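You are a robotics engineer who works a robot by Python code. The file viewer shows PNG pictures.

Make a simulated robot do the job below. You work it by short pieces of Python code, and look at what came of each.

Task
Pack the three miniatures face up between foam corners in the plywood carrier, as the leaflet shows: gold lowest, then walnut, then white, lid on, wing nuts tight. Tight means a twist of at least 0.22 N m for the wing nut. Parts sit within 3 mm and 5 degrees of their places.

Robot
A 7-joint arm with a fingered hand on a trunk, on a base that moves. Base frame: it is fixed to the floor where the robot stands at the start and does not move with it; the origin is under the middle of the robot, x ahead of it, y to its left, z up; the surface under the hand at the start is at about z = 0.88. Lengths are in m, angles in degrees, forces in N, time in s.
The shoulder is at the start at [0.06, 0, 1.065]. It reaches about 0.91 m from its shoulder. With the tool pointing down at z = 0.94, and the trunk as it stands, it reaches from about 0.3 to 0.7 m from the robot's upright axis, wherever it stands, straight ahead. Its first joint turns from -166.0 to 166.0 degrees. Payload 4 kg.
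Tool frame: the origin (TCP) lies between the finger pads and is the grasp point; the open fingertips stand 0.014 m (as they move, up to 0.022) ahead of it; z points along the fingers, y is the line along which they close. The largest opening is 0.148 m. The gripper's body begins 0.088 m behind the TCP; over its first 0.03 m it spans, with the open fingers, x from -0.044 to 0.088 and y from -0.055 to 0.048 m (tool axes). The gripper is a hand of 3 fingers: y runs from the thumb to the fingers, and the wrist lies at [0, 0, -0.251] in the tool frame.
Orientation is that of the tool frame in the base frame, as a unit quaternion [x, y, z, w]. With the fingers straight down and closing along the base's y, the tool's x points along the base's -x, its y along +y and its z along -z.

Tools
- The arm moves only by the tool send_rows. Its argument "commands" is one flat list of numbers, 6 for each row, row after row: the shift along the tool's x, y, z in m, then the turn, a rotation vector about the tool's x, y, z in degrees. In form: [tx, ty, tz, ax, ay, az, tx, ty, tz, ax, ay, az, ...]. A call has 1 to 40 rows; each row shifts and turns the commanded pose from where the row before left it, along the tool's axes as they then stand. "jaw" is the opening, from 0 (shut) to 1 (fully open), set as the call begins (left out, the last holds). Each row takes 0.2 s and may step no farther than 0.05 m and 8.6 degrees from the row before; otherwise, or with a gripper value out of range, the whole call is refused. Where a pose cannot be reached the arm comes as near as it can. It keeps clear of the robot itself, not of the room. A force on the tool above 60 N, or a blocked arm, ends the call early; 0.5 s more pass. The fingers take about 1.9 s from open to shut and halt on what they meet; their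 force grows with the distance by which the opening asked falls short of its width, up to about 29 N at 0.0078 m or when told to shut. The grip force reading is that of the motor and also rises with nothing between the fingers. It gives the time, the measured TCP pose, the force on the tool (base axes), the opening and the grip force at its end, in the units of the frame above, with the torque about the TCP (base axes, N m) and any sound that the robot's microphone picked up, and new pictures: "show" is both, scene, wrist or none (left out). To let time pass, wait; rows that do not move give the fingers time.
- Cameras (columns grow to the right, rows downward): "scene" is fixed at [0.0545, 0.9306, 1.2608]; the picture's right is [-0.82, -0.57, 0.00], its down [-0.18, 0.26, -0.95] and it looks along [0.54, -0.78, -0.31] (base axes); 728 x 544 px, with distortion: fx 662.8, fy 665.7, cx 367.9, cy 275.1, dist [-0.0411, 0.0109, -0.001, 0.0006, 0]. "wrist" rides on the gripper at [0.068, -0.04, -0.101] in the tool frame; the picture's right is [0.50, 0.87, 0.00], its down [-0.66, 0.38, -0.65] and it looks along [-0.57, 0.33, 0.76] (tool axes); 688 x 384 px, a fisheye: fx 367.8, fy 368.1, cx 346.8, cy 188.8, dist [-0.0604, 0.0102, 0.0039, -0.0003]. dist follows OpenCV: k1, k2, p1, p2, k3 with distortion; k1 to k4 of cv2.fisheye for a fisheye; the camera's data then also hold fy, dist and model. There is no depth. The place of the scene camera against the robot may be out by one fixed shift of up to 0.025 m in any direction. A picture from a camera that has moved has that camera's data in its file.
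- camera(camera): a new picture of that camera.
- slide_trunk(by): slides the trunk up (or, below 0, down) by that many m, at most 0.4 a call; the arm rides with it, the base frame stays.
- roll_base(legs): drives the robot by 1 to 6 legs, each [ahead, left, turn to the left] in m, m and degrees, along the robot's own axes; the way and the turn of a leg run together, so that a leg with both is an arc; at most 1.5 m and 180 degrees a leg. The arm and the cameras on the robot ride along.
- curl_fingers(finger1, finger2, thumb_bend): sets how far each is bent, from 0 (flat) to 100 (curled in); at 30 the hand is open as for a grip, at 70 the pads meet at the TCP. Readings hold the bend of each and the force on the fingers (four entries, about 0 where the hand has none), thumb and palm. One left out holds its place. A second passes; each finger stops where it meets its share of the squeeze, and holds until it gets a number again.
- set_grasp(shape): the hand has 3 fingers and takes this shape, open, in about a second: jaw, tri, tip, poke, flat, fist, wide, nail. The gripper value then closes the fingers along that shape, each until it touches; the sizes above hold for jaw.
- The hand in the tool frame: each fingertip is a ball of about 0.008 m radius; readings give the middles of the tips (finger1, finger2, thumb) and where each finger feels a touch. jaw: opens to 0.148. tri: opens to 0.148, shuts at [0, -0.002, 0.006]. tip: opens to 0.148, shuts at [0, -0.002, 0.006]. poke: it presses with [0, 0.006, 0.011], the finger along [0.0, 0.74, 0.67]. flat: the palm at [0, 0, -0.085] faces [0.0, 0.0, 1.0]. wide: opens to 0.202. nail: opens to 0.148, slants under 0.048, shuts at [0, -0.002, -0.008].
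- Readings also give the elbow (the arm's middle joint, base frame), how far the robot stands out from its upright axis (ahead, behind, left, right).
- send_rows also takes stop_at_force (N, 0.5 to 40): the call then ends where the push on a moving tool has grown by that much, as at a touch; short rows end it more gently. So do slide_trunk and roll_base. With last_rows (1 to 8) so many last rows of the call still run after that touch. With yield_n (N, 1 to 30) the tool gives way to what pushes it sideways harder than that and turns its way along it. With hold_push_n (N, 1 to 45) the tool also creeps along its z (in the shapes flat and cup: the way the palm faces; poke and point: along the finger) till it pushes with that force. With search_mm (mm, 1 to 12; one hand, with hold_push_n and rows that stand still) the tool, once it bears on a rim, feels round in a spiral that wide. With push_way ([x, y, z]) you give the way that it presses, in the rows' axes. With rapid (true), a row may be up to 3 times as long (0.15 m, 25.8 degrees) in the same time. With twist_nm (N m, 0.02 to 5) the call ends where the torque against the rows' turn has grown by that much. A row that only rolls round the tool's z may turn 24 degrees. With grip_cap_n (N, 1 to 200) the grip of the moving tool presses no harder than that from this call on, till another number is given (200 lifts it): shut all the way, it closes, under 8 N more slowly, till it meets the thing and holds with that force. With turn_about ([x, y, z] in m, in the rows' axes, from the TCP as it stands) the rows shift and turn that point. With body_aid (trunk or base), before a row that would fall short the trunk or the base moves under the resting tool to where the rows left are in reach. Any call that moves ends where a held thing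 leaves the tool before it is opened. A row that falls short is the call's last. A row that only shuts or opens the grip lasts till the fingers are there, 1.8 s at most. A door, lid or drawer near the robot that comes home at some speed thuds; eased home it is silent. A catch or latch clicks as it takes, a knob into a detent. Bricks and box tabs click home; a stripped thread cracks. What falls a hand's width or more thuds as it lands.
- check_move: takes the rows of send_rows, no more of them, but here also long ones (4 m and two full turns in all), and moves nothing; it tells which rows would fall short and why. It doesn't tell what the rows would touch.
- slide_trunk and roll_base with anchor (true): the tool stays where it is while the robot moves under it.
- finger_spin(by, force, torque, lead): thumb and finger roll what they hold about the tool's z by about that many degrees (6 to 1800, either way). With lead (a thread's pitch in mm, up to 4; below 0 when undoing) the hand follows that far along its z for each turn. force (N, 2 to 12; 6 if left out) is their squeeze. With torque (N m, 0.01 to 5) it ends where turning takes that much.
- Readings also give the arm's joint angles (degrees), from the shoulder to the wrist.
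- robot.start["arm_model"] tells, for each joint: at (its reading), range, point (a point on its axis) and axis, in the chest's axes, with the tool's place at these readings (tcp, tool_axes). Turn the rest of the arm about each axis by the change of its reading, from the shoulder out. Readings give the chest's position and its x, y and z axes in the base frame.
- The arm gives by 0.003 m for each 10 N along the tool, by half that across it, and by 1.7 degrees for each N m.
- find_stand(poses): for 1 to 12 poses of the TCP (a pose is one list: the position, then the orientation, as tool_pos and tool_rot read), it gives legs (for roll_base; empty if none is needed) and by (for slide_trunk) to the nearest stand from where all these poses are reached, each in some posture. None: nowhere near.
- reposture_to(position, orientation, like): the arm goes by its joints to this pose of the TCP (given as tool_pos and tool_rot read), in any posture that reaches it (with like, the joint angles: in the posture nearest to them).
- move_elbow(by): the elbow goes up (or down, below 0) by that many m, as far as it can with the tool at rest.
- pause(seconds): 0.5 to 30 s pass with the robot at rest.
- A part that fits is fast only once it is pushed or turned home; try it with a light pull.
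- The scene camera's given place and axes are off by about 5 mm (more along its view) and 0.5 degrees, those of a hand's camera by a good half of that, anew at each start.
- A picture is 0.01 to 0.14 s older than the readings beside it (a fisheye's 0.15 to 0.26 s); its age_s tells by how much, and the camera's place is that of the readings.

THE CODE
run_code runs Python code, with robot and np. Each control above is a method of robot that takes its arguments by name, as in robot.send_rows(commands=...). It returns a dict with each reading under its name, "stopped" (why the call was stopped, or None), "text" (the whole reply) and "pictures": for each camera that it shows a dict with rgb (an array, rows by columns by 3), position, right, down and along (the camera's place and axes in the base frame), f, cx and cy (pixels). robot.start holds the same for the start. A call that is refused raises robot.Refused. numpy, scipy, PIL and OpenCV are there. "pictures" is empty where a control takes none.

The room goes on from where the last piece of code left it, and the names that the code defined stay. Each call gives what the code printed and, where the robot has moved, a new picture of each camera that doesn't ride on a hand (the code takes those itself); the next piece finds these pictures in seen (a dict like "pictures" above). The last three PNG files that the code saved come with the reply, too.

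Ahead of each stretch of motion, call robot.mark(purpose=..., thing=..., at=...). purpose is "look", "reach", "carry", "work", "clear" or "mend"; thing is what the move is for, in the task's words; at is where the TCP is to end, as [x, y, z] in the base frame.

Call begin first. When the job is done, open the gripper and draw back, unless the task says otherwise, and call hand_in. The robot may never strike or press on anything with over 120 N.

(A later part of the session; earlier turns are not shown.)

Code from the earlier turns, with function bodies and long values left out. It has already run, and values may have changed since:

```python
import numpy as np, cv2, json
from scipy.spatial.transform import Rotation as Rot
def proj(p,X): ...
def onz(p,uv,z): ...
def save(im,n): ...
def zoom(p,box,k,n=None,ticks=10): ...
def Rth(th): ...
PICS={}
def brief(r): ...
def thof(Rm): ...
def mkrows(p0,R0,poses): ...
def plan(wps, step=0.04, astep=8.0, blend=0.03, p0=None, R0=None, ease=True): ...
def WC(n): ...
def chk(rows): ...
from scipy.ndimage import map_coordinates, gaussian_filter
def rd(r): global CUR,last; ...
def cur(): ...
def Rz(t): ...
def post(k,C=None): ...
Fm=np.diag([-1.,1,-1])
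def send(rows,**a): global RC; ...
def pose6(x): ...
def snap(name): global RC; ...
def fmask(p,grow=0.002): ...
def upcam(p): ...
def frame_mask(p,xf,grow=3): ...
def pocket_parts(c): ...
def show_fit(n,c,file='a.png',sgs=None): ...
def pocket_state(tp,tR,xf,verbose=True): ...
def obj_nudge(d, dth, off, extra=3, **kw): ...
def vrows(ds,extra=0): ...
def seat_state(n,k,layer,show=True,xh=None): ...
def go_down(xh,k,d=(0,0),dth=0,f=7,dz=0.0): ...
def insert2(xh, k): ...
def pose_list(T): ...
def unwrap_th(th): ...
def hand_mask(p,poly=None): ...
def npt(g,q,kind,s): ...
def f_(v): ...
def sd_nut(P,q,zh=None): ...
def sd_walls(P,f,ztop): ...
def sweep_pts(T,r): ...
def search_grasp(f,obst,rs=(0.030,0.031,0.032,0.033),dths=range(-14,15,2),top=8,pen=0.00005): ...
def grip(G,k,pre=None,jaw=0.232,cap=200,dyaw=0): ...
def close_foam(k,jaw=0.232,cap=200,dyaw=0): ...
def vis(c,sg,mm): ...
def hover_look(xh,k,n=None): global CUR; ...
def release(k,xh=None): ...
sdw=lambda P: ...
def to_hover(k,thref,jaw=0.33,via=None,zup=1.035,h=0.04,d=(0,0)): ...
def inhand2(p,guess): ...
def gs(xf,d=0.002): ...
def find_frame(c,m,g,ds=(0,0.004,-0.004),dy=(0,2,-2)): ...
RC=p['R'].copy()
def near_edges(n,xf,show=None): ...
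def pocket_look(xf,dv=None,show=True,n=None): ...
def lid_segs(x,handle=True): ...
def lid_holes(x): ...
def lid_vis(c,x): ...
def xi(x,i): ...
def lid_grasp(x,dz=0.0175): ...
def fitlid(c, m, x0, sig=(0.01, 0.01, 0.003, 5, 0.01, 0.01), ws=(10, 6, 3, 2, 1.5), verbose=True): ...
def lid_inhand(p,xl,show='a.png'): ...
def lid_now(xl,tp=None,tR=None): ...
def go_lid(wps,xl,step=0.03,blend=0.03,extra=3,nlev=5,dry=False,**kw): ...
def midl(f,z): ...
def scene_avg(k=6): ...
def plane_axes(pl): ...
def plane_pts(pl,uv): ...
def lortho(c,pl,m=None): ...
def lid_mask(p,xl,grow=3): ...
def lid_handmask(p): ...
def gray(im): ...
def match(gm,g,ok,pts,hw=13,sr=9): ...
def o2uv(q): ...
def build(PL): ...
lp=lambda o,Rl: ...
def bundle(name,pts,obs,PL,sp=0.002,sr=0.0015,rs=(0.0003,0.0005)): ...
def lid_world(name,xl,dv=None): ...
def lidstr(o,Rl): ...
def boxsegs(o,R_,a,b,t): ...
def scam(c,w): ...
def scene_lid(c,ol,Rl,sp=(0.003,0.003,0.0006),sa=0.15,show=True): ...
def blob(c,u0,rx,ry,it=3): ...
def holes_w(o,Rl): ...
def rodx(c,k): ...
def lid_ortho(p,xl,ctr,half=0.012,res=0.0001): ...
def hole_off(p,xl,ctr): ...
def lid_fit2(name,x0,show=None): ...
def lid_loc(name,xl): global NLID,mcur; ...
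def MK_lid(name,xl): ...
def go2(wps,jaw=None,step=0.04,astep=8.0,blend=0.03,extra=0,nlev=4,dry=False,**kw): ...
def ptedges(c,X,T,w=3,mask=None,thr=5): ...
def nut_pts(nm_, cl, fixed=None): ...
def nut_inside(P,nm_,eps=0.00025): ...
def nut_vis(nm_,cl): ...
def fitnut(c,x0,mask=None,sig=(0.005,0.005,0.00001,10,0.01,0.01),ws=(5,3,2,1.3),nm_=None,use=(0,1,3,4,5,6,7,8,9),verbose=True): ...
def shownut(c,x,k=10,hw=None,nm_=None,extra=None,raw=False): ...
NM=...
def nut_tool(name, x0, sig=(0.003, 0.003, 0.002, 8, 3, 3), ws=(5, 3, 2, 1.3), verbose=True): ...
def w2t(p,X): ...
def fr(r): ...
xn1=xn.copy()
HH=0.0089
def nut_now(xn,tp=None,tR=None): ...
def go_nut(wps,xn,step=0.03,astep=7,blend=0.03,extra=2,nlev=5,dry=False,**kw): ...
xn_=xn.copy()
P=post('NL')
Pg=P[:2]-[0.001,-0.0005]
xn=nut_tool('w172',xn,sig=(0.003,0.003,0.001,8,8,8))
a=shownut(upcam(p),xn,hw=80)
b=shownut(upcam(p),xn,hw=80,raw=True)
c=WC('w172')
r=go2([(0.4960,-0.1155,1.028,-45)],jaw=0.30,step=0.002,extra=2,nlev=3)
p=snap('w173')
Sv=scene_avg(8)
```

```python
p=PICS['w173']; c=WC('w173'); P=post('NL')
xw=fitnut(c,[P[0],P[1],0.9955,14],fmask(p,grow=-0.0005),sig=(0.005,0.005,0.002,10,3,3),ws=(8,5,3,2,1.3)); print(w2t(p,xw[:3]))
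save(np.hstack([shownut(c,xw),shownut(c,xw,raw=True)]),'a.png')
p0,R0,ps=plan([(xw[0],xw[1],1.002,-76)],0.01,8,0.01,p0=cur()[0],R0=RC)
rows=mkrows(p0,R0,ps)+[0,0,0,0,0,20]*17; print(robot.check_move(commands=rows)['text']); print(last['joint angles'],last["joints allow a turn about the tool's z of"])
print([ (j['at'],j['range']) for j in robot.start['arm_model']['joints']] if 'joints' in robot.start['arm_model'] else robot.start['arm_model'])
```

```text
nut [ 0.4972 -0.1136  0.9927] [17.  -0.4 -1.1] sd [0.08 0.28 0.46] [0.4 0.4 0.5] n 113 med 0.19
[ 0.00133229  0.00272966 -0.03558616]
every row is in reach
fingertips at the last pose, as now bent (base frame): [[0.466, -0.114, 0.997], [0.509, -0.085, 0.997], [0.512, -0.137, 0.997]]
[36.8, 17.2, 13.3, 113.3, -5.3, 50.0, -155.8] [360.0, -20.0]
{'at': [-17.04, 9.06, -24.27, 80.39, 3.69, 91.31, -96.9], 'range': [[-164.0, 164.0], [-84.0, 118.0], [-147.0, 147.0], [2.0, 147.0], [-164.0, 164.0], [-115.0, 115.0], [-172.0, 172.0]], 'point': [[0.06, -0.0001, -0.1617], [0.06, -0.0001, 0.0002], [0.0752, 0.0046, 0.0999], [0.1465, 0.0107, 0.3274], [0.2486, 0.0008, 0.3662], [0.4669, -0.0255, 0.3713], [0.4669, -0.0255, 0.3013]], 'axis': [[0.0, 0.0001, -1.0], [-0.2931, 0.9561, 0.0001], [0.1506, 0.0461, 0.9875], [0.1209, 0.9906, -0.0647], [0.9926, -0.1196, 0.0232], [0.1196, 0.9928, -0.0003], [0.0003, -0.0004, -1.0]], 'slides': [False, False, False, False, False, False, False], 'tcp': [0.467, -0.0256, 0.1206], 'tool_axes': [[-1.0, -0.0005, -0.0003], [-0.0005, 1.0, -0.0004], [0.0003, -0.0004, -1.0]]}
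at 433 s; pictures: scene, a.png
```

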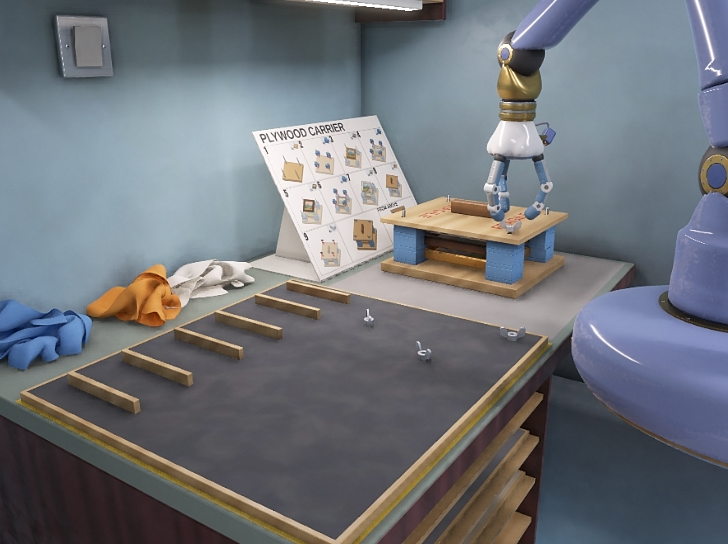

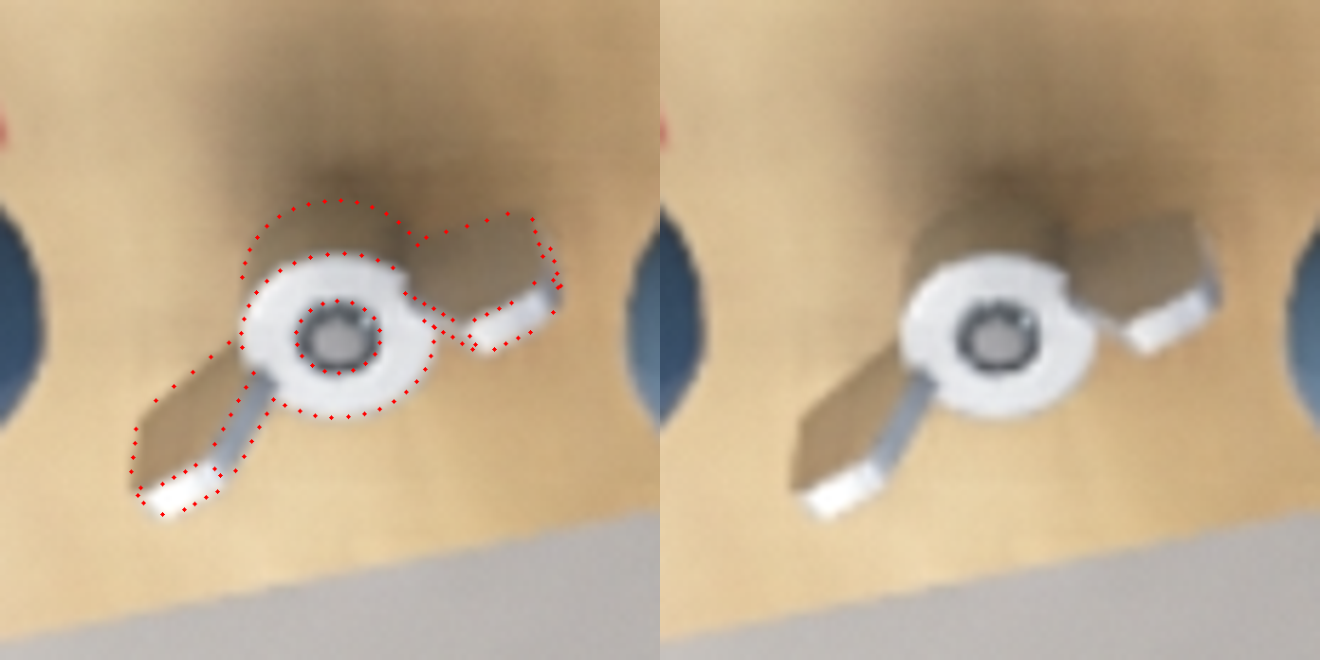

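```python
g=xw[:2]; th=xw[3]-90
r=go2([(g[0],g[1],1.018,-62),(g[0],g[1],xw[2]+0.0085,th)],jaw=0.25,step=0.010,blend=0.008,extra=2)
p=snap('w174'); xn=nut_tool('w174',np.r_[w2t(p,xw[:3]),0,0,0],sig=(0.003,0.003,0.003,8,1,1),ws=(8,5,3,2,1.3))
save(np.hstack([shownut(upcam(p),xn,hw=100),shownut(upcam(p),xn,raw=True)]),'a.png'); fr(last); print(last['joint angles'])
Sv=scene_avg(8); zoom(Sv,(470,185,550,245),14,'b.png');
```

```text
t 434.9 stop None pos [0.4956, -0.1121, 1.0023] th -72.98 z [-2.e-03 -3.e-04 -1.e+00] F [-0.9, 0.2, 0.9] T [-0.01, 0.0, 0.01] gap 0.0355 gf 0.2
nut [ 0.0016 -0.0008 -0.0084] [-0.  -0.8 -1.6] sd [0.32 0.18 0.47] [0.2 0.3 0.4] n 98 med 0.19
{'mean force': [0.01, -0.76, 0.73], 'finger forces': [0.0, 0.1, 0.1, 0.0, 0.3, 0.0], 'fingertips': [[0.0235, 0.0134, 0.0059], [-0.0225, 0.0129, 0.0061], [0.0002, -0.0261, 0.0054]], 'touch': None}
[32.0, 19.5, 8.2, 115.4, -3.9, 45.4, -128.7]
at 435 s; pictures: scene, a.png, b.png
```

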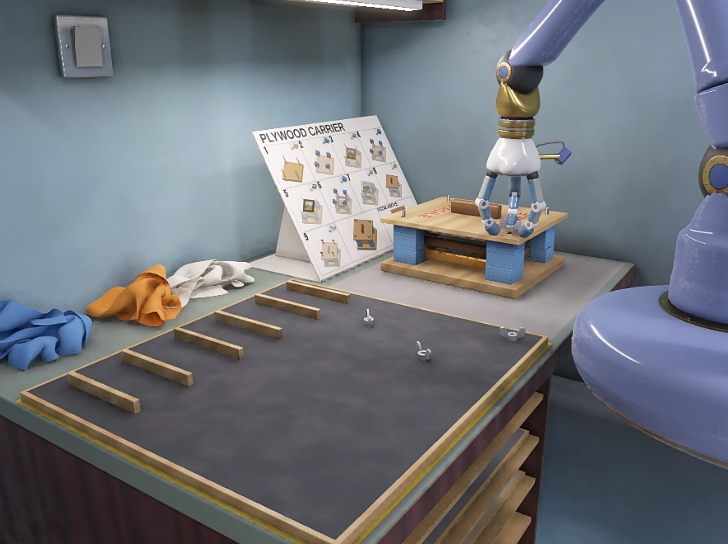

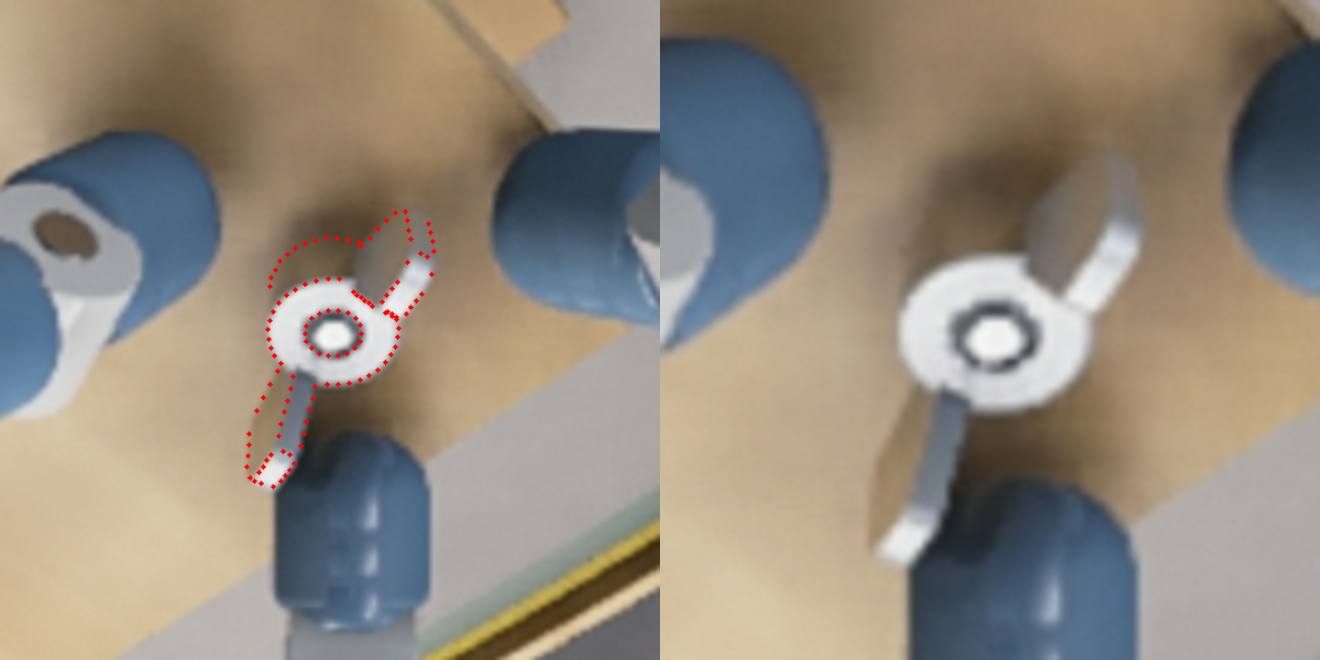

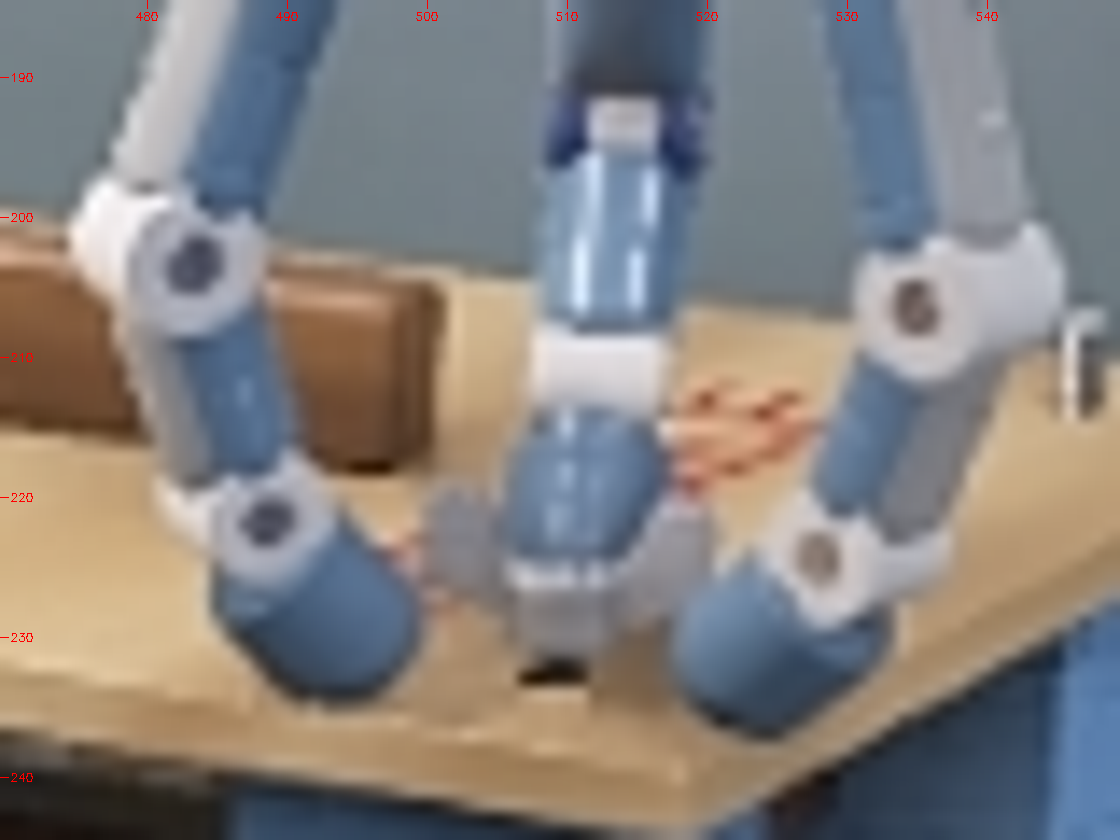

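```python
def roll(deg,step=24,**kw):
    n=int(np.ceil(abs(deg)/step)); rows=[]
    for i in range(n): rows+=[0,0,0,0,0,deg/n]
    return send(rows,**kw)
robot.mark(purpose='work',thing='wing nut',at=[0.4966,-0.113,1.001])
r=send([-0.0012,0,0.0012,0,0,0]+[0]*6*2,jaw=0.075,grip_cap_n=12); brief(r); fr(r)
p=snap('w175'); xn=nut_tool('w175',np.r_[0,-0.001,-0.0075,0,0,0],sig=(0.003,0.003,0.001,8,1,1)); a=shownut(upcam(p),xn,hw=80)
r=roll(288,step=21,twist_nm=0.15); brief(r); fr(r); print(r['joint angles']); print(r['text'].split('\n')[-2:])
p=snap('w176'); xn=nut_tool('w176',xn,sig=(0.003,0.003,0.001,8,1,1)); b=shownut(upcam(p),xn,hw=80,raw=True); save(np.hstack([a,b]),'a.png')
Sv=scene_avg(8); zoom(Sv,(470,185,550,245),14,'b.png');
```

```text
t 436.0 stop None pos [0.4981, -0.1103, 1.0093] th -72.75 z [ 0.0046 -0.0034 -1.    ] F [1.0, 2.0, 23.1] T [-0.13, -0.26, 0.01] gap 0.0172 gf 11.7
{'mean force': [2.34, 0.74, 7.67], 'finger forces': [0.1, 0.0, 0.0, 0.0, 0.0, 0.0], 'fingertips': [[0.007, 0.0083, 0.0019], [-0.005, 0.0031, 0.0003], [0.0001, -0.0107, 0.0031]], 'touch': None}
nut [-0.0022  0.0001 -0.0079] [-3.3  0.1  0.5] sd [0.49 0.33 0.7 ] [0.4 0.9 0.8] n 15 med 0.33
t 439.3 stop None pos [0.4951, -0.1159, 1.0081] th -1.13 z [ 5.7e-03 -1.0e-04 -1.0e+00] F [-5.5, -5.7, 18.6] T [-0.06, -0.02, 0.03] gap 0.0146 gf 9.2
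{'mean force': None, 'finger forces': [0.0, 0.0, 0.1, 0.0, 0.3, 0.1], 'fingertips': [[0.0096, 0.004, 0.0018], [-0.0034, 0.0102, 0.0022], [-0.0004, -0.0079, 0.0023]], 'touch': [None, None, [0.0, -0.0027, 0.0075]]}
[-17.8, 27.7, -52.8, 115.1, 28.6, 50.8, 130.5]
['chest position: [0.0705, 0.058, 1.1491]', 'chest axes: [[1.0, -0.0017, 0.0014], [0.0017, 1.0, 0.0002], [-0.0014, -0.0002, 1.0]]']
nut [-0.003   0.0016 -0.0079] [0.5 0.1 0.5] sd [0.77 0.39 0.96] [0.8 1.  1. ] n 5 med 0.05
at 439 s; pictures: scene, a.png, b.png
```

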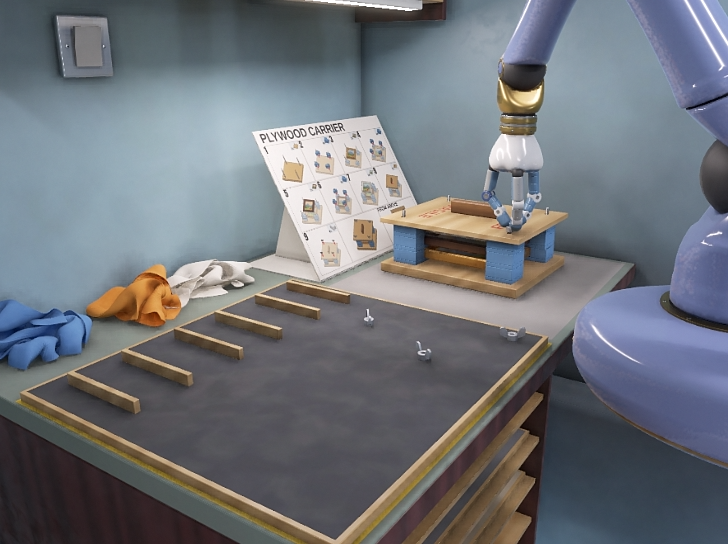

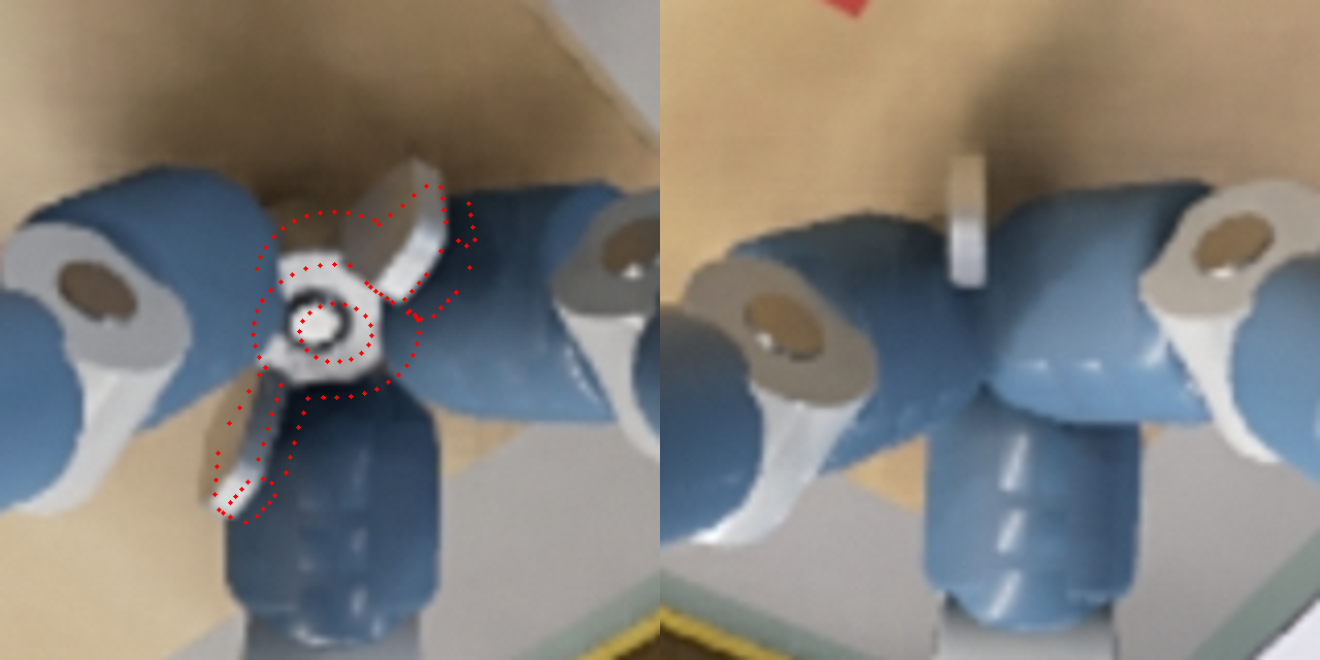

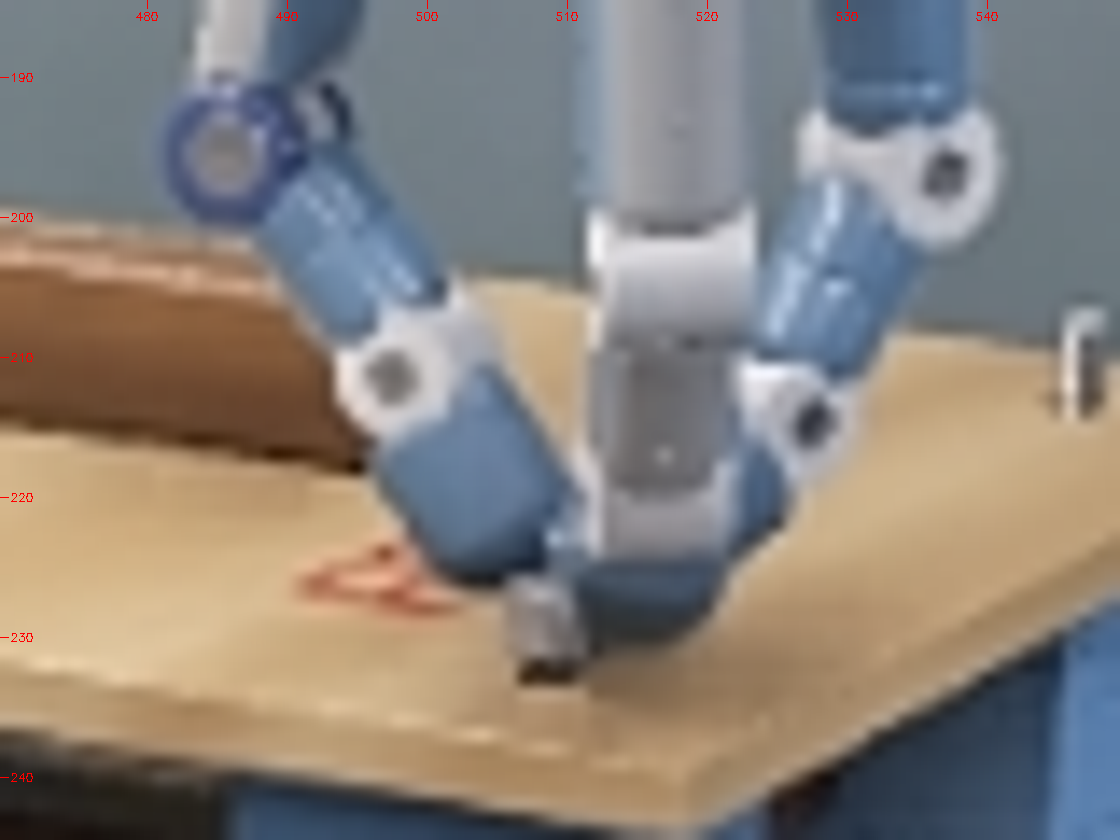

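```python
robot.mark(purpose='work',thing='wing nut',at=[0.4966,-0.114,1.003])
r=send([0,0,-0.002,0,0,0]+[0]*6*2,jaw=0.33); brief(r); fr(r); print(r['joint angles'])
p=snap('w177')
def nut_search(name,z0=-0.009,yaws=range(0,180,15),verbose=True):
    p=PICS[name]; c=upcam(p); m=fmask(p,grow=-0.0005); g=c['rgb'].astype(np.float32).min(2); best=None
    a=np.radians(np.arange(0,360,15)); ring=lambda r_:np.c_[r_*np.cos(a),r_*np.sin(a),0*a]
    for dx in np.arange(-0.007,0.0071,0.0005):
        for dy in np.arange(-0.007,0.0071,0.0005):
            o=np.array([dx,dy,z0]); v=[map_coordinates(g,proj(c,o+ring(r_))[:,::-1].T,order=1).mean() for r_ in(0.0045,0.0065,0.0085,0.003)]; s=v[0]+v[1]-v[2]-v[3]
            if best is None or s>best[0]: best=(s,o)
    o=best[1]; sc=[]
    for yw in np.arange(0,180,2.):
        W=np.array([[s*r_,0,0.010] for s in(1,-1) for r_ in(0.012,0.0135,0.015)]); f=lambda off:map_coordinates(g,proj(c,o+(W+[0,off,0])@Rz(yw).T)[:,::-1].T,order=1).mean(); sc.append((f(0)-0.5*(f(0.003)+f(-0.003)),yw))
    yw=max(sc)[1]; return fitnut(c,np.r_[o,yw,0,0],m,sig=(0.003,0.003,0.003,8,1,1),ws=(5,3,2,1.3),verbose=verbose)
def rodtip(name,xn):
    # height of the rod's tip over the hub's top
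    c=upcam(PICS[name]); Rn=pose6(xn); a=np.radians(np.arange(0,360,20)); E=np.c_[np.cos(a),np.sin(a),0*a]; g=c['rgb'].astype(np.float32).mean(2); sc=[]
    for hgt in np.arange(-0.002,0.0065,0.0001):
        f=lambda r_:map_coordinates(g,proj(c,xn[:3]+(E*r_+[0,0,hgt])@Rn.T)[:,::-1].T,order=1); sc.append((np.mean(f(0.0016)-f(0.0026))-0.5*f(0.0014).std(),hgt))
    return max(sc)[1]
xn=nut_search('w177'); print('yaw world',xn[3]+thof(p['R'])+90,'tip over hub',rodtip('w177',xn),'before',rodtip('w174',nut_search('w174')))
save(np.hstack([shownut(upcam(p),xn,hw=100),shownut(upcam(p),xn,raw=True)]),'a.png')
Sv=scene_avg(8); zoom(Sv,(470,185,550,245),14,'b.png');
```

```text
t 440.4 stop None pos [0.4974, -0.1118, 1.0036] th -0.81 z [ 0.0014  0.0014 -1.    ] F [-0.1, 0.0, -0.2] T [0.02, -0.02, 0.02] gap 0.0498 gf 0.0
{'mean force': [-0.35, -0.45, 0.81], 'finger forces': [0.1, 0.0, 0.1, 0.0, 0.0, 0.1], 'fingertips': [[0.0277, 0.0158, 0.0059], [-0.0285, 0.0174, 0.0055], [0.0002, -0.0319, 0.0058]], 'touch': None}
[-17.8, 28.2, -52.3, 115.2, 29.1, 50.5, 130.3]
nut [-0.0027  0.003  -0.0077] [13.4 -0.2 -0.2] sd [0.32 0.22 0.51] [0.2 0.3 0.4] n 96 med 0.22
nut [ 0.0016 -0.0008 -0.0084] [-0.  -0.8 -1.6] sd [0.32 0.18 0.47] [0.2 0.3 0.4] n 98 med 0.19
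yaw world 102.59255183119285 tip over hub 0.006400000000000005 before 0.0005000000000000013
at 440 s; pictures: scene, a.png, b.png
```

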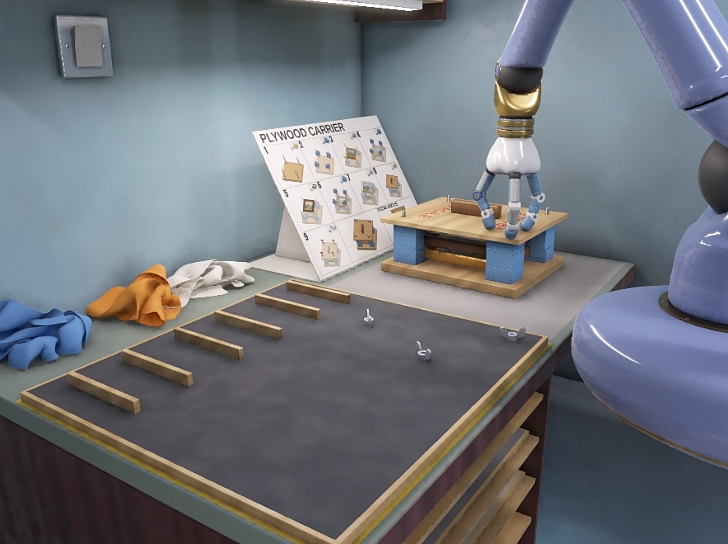

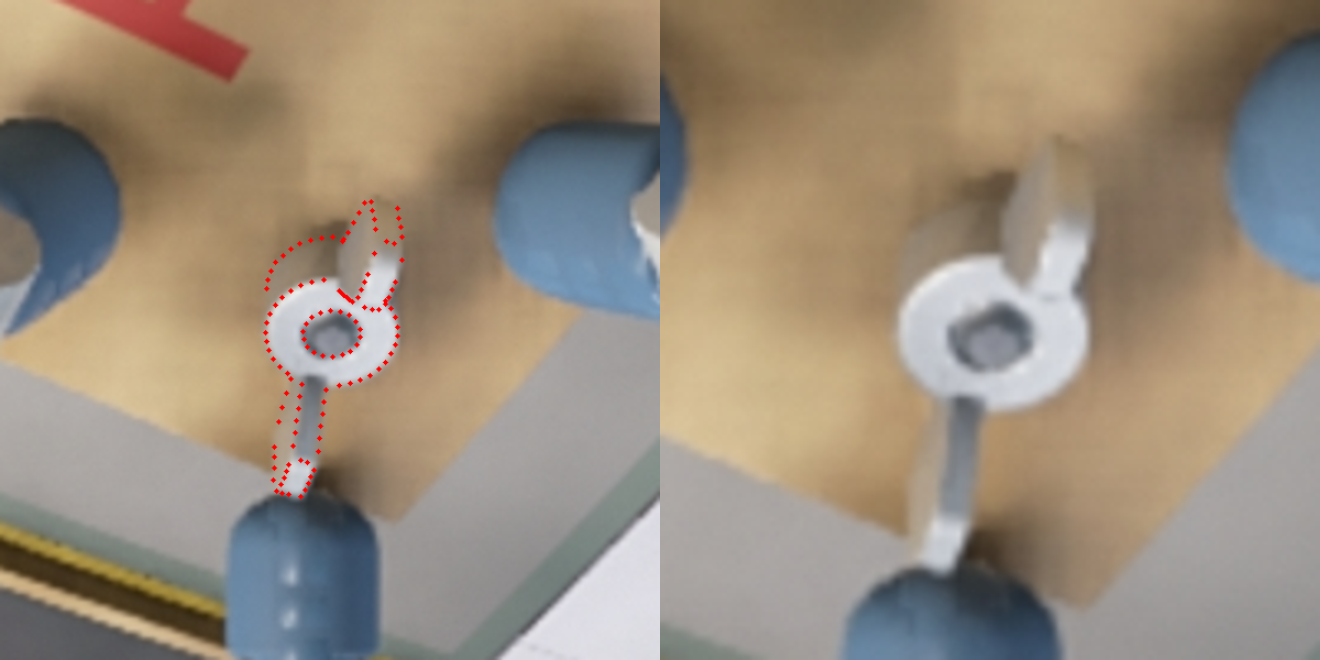

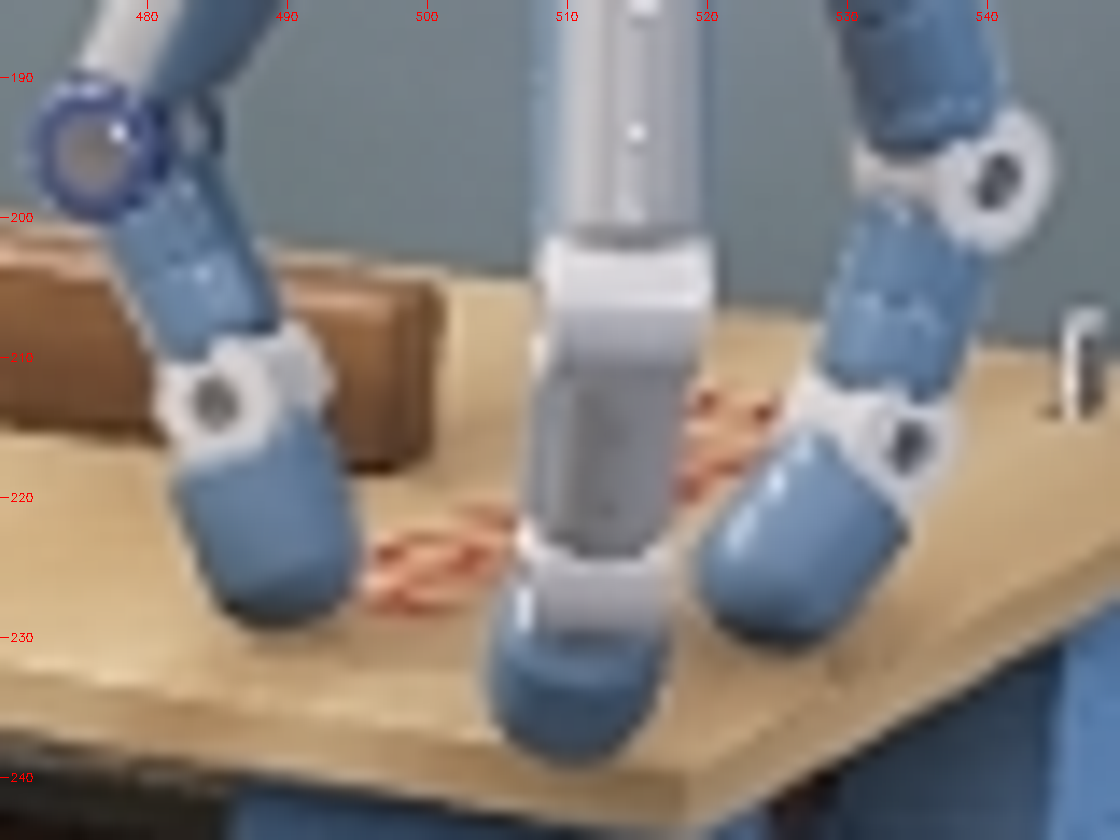

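```python
def rollrows(deg,step=24):
    n=int(np.ceil(abs(deg)/step-1e-9)); rows=[]
    for i in range(n): rows+=[0,0,0,0,0,deg/n]
    return rows
def up2tool(d): return list(Fm@np.array(d,float))
TURN={'NL':[17.0,-257.4]}
r=send(up2tool([-0.0018,0.002,0.0005])+[0,0,-8]+rollrows(-245.4,22.5)+[0.0]*6); brief(r); fr(r); print(r['joint angles'])
p=snap('w178'); xn=nut_search('w178'); print('yaw world',xn[3]+thof(p['R'])+90,'tip over hub',rodtip('w178',xn))
save(np.hstack([shownut(upcam(p),xn,hw=100),shownut(upcam(p),xn,raw=True)]),'a.png')
Sv=scene_avg(8); zoom(Sv,(470,185,550,245),14,'b.png');
```

```text
t 443.3 stop None pos [0.4934, -0.1135, 1.0036] th -107.49 z [ 0.0014 -0.0043 -1.    ] F [-0.1, 0.9, 0.1] T [0.01, 0.01, 0.0] gap 0.0495 gf 0.1
{'mean force': None, 'finger forces': [0.0, 0.0, 0.0, 0.0, 0.0, 0.0], 'fingertips': [[0.0277, 0.0158, 0.0059], [-0.0284, 0.0162, 0.006], [0.0, -0.0327, 0.0056]], 'touch': None}
[26.9, 18.9, 1.9, 115.7, -1.1, 45.3, -97.0]
nut [ 0.003  0.001 -0.009] [120.8  -0.6   0.8] sd [0.18 0.11 0.27] [0.4 0.4 0.4] n 110 med 0.24
yaw world 103.44269414502601 tip over hub 0.0012000000000000014
at 443 s; pictures: scene, a.png, b.png
```

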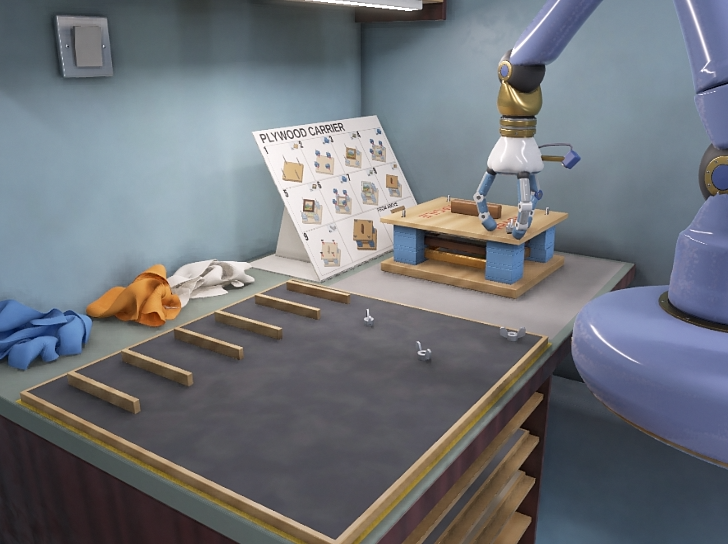

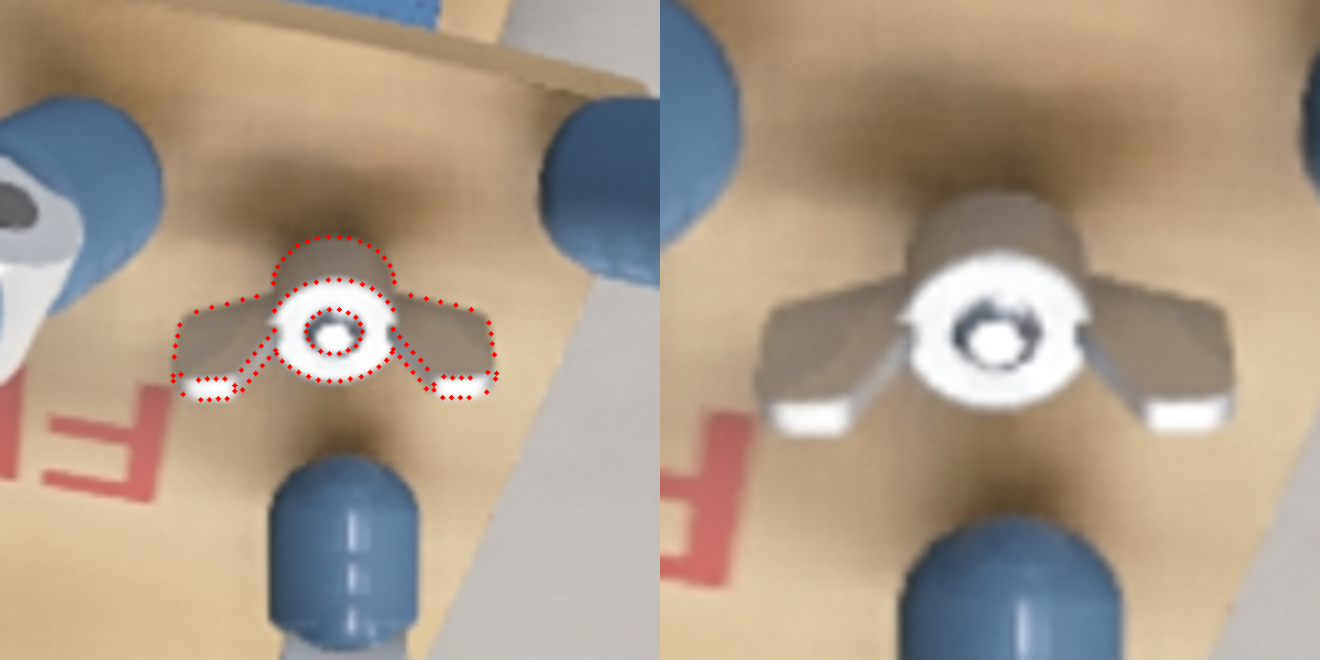

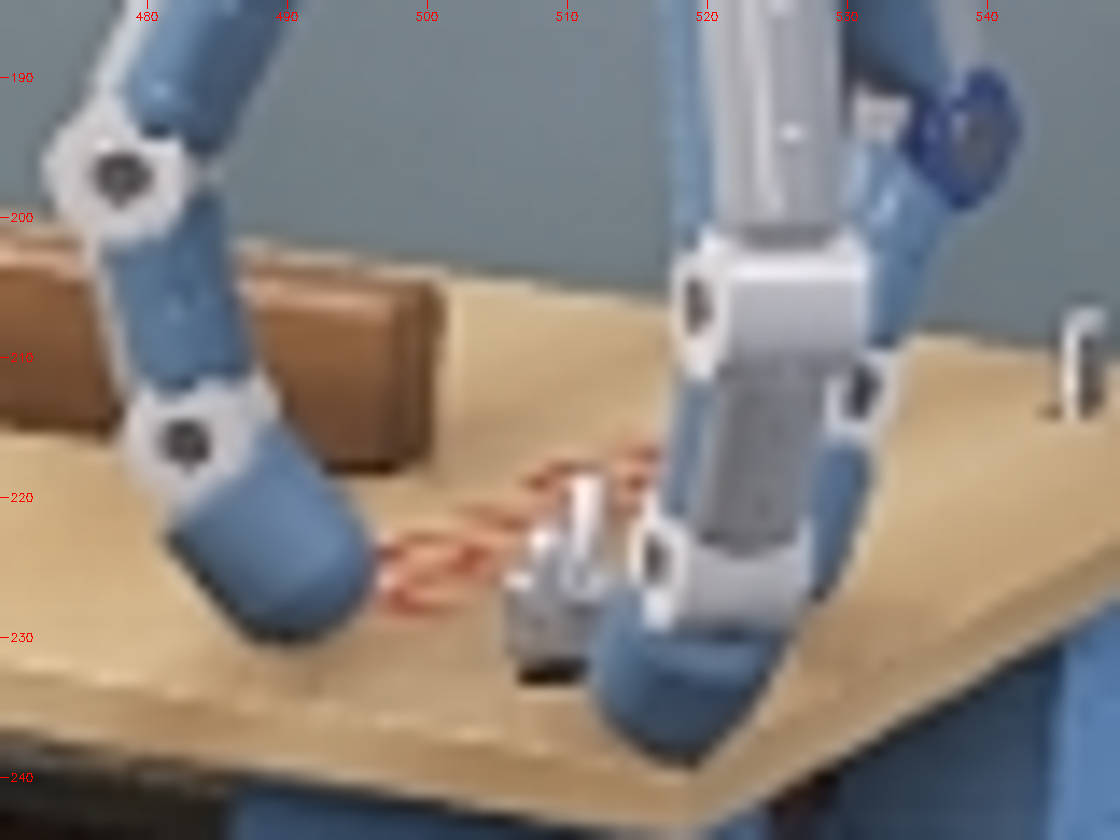

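```python
r=send(up2tool([0.0022,0.0007,0])+[0,0,0]+[0.0]*6+rollrows(240,22),jaw=0.14,twist_nm=0.2); brief(r); fr(r); print(r['joint angles'])
p=snap('w179'); xn=nut_tool('w179',np.r_[0,0,-0.0095,120,0,0],sig=(0.003,0.003,0.002,10,1,1),ws=(10,8,5,3,2,1.3)); print('yaw world',xn[3]+thof(p['R'])+90,'tip over hub',rodtip('w179',xn))
save(np.hstack([shownut(upcam(p),xn,hw=100),shownut(upcam(p),xn,raw=True)]),'a.png')
Sv=scene_avg(8); zoom(Sv,(470,185,550,245),14,'b.png');
```

```text
orientation resync
t 446.2 stop stopped in row 13: the held thing left the tool; the commanded pose is now the measured one pos [0.4977, -0.1156, 1.0057] th 55.81 z [ 0.0021 -0.0069 -1.    ] F [-0.1, 1.1, 0.7] T [-0.01, 0.0, -0.01] gap 0.0219 gf 0.0
{'mean force': None, 'finger forces': [0.2, 0.0, 0.0, 0.0, 0.0, 0.0], 'fingertips': [[0.017, 0.012, 0.0068], [-0.0158, 0.0093, 0.0058], [-0.0007, -0.0178, 0.006]], 'touch': None}
[-7.5, 23.8, -39.1, 114.9, 19.9, 47.8, 81.4]
nut [ 0.001  -0.0005 -0.0092] [127.2  -0.3  -0.5] sd [0.63 0.43 1.02] [0.8 0.8 0.7] n 36 med 0.67
yaw world 273.00048314190957 tip over hub 0.0014000000000000015
at 446 s; pictures: scene, a.png, b.png
```

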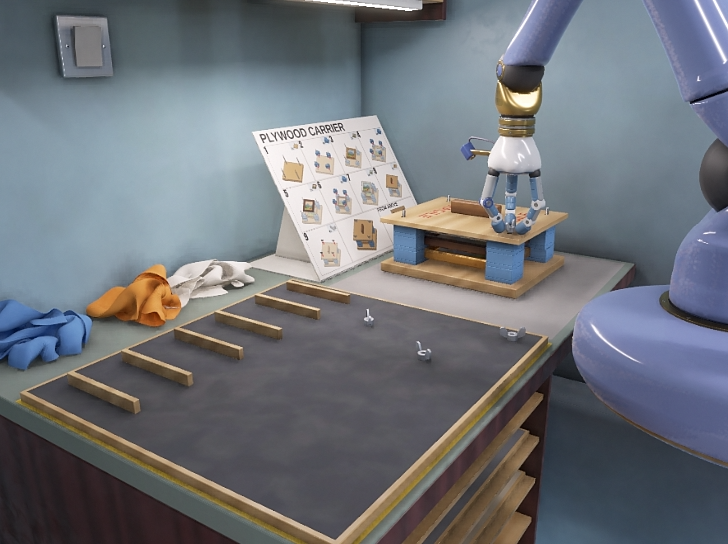

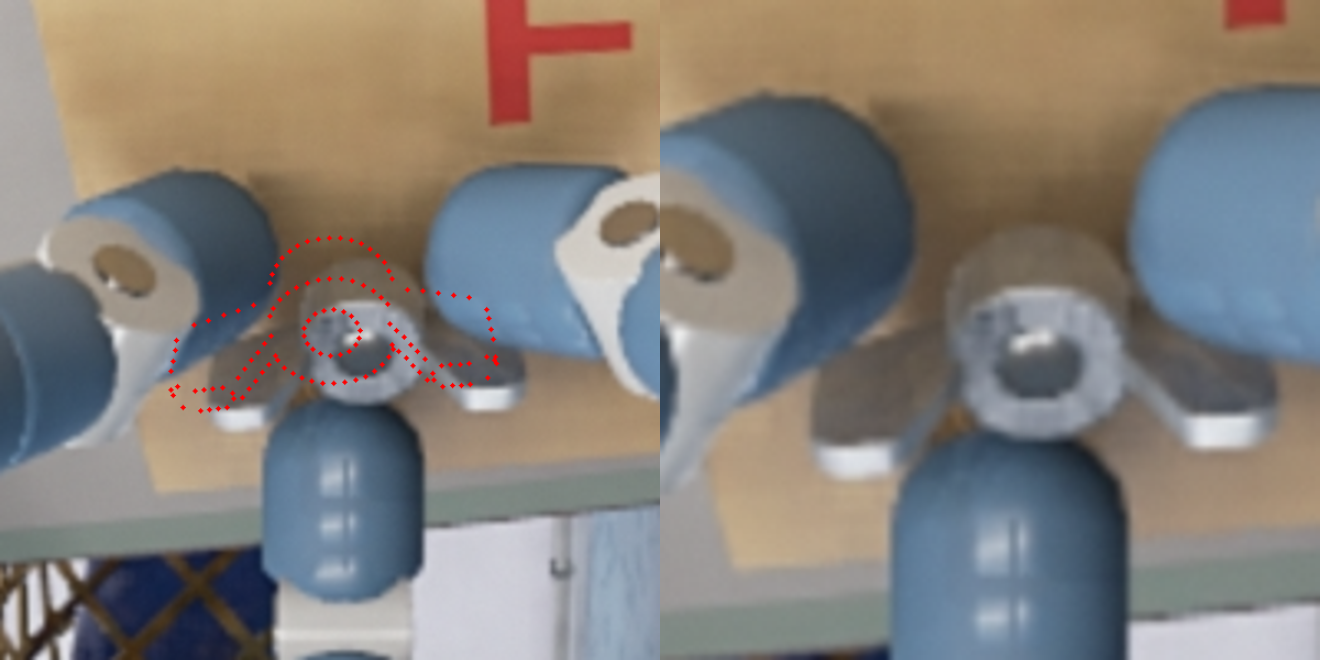

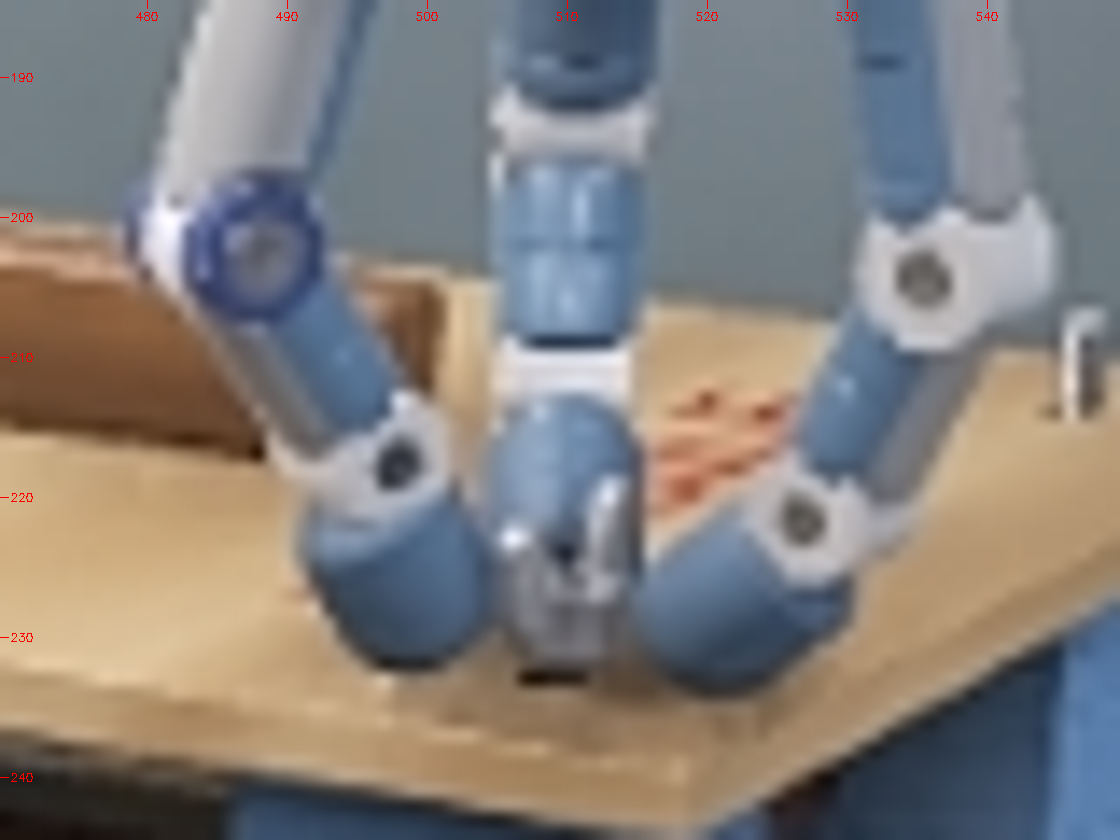

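```python
def nut_search(name,z0=-0.010,yaw=None,dyaw=25,verbose=True,rng=0.007,c0=(0,0),sz=0.003):
    p=PICS[name]; c=upcam(p); m=fmask(p,grow=-0.0005); img=gaussian_filter(c['rgb'].astype(np.float32),(0.8,0.8,0)); gx=np.gradient(img,axis=1); gy=np.gradient(img,axis=0)
    X,T,L=nut_pts(NM,None); best=None; ds=np.arange(-rng,rng+1e-4,0.0005); D=np.array([[a+c0[0],b+c0[1],z0] for a in ds for b in ds])
    for yw in (np.arange(0,180,4.) if yaw is None else np.arange(yaw-dyaw,yaw+dyaw+1,3.)):
        Rn=Rz(yw); ok=nut_vis(NM,(c['position']-[c0[0],c0[1],z0])@Rn)&(L!=2)&(L!=1); Xo=X[ok]@Rn.T; To=T[ok]@Rn.T
        u0=proj(c,Xo+D[len(D)//2]); tg=proj(c,Xo+To*1e-4+D[len(D)//2])-u0; tg/=np.linalg.norm(tg,axis=1,keepdims=True)
        U=proj(c,(D[:,None]+Xo[None]).reshape(-1,3)).reshape(len(D),-1,2); ix=np.clip(U[...,0].round().astype(int),0,687); iy=np.clip(U[...,1].round().astype(int),0,383)
        gn=np.linalg.norm(gx[iy,ix]*(-tg[:,1])[None,:,None]+gy[iy,ix]*tg[:,0][None,:,None],axis=2); gt=np.linalg.norm(gx[iy,ix]*tg[:,0][None,:,None]+gy[iy,ix]*tg[:,1][None,:,None],axis=2)
        s=(np.sqrt(np.clip(gn-gt,0,40))*(m[iy,ix]==0)).mean(1); j=s.argmax()
        if best is None or s[j]>best[0]: best=(s[j],D[j],yw)
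    return fitnut(c,np.r_[best[1],best[2],0,0],m,sig=(0.003,0.003,sz,8,0.5,0.5),ws=(3,2,1.3),verbose=verbose)
def nutlook(name,show=True,**kw):
    p=PICS[name] if name in PICS else snap(name); xn=nut_search(name,**kw); w=p['p']+p['R']@Fm@xn[:3]; yw=(xn[3]+thof(p['R'])+90)%180
    print(name,'world',w.round(4),'yaw %.1f'%yw,'off',((w-p['p'])[:2]*1e3).round(1),'tip %.1f'%(rodtip(name,xn)*1e3))
    if show: save(np.hstack([shownut(upcam(p),xn,hw=100),shownut(upcam(p),xn,raw=True)]),'a.png')
    return xn,w,yw
xn,w,yw=nutlook('w179')
```

```text
nut [ 0.0016  0.0044 -0.0093] [ 1.264e+02 -1.000e-01  0.000e+00] sd [0.24 0.16 0.37] [0.4 0.4 0.4] n 89 med 0.31
w179 world [ 0.4938 -0.1157  0.9952] yaw 92.3 off [-3.8 -2.8] tip 6.4
at 446 s; pictures: a.png
```

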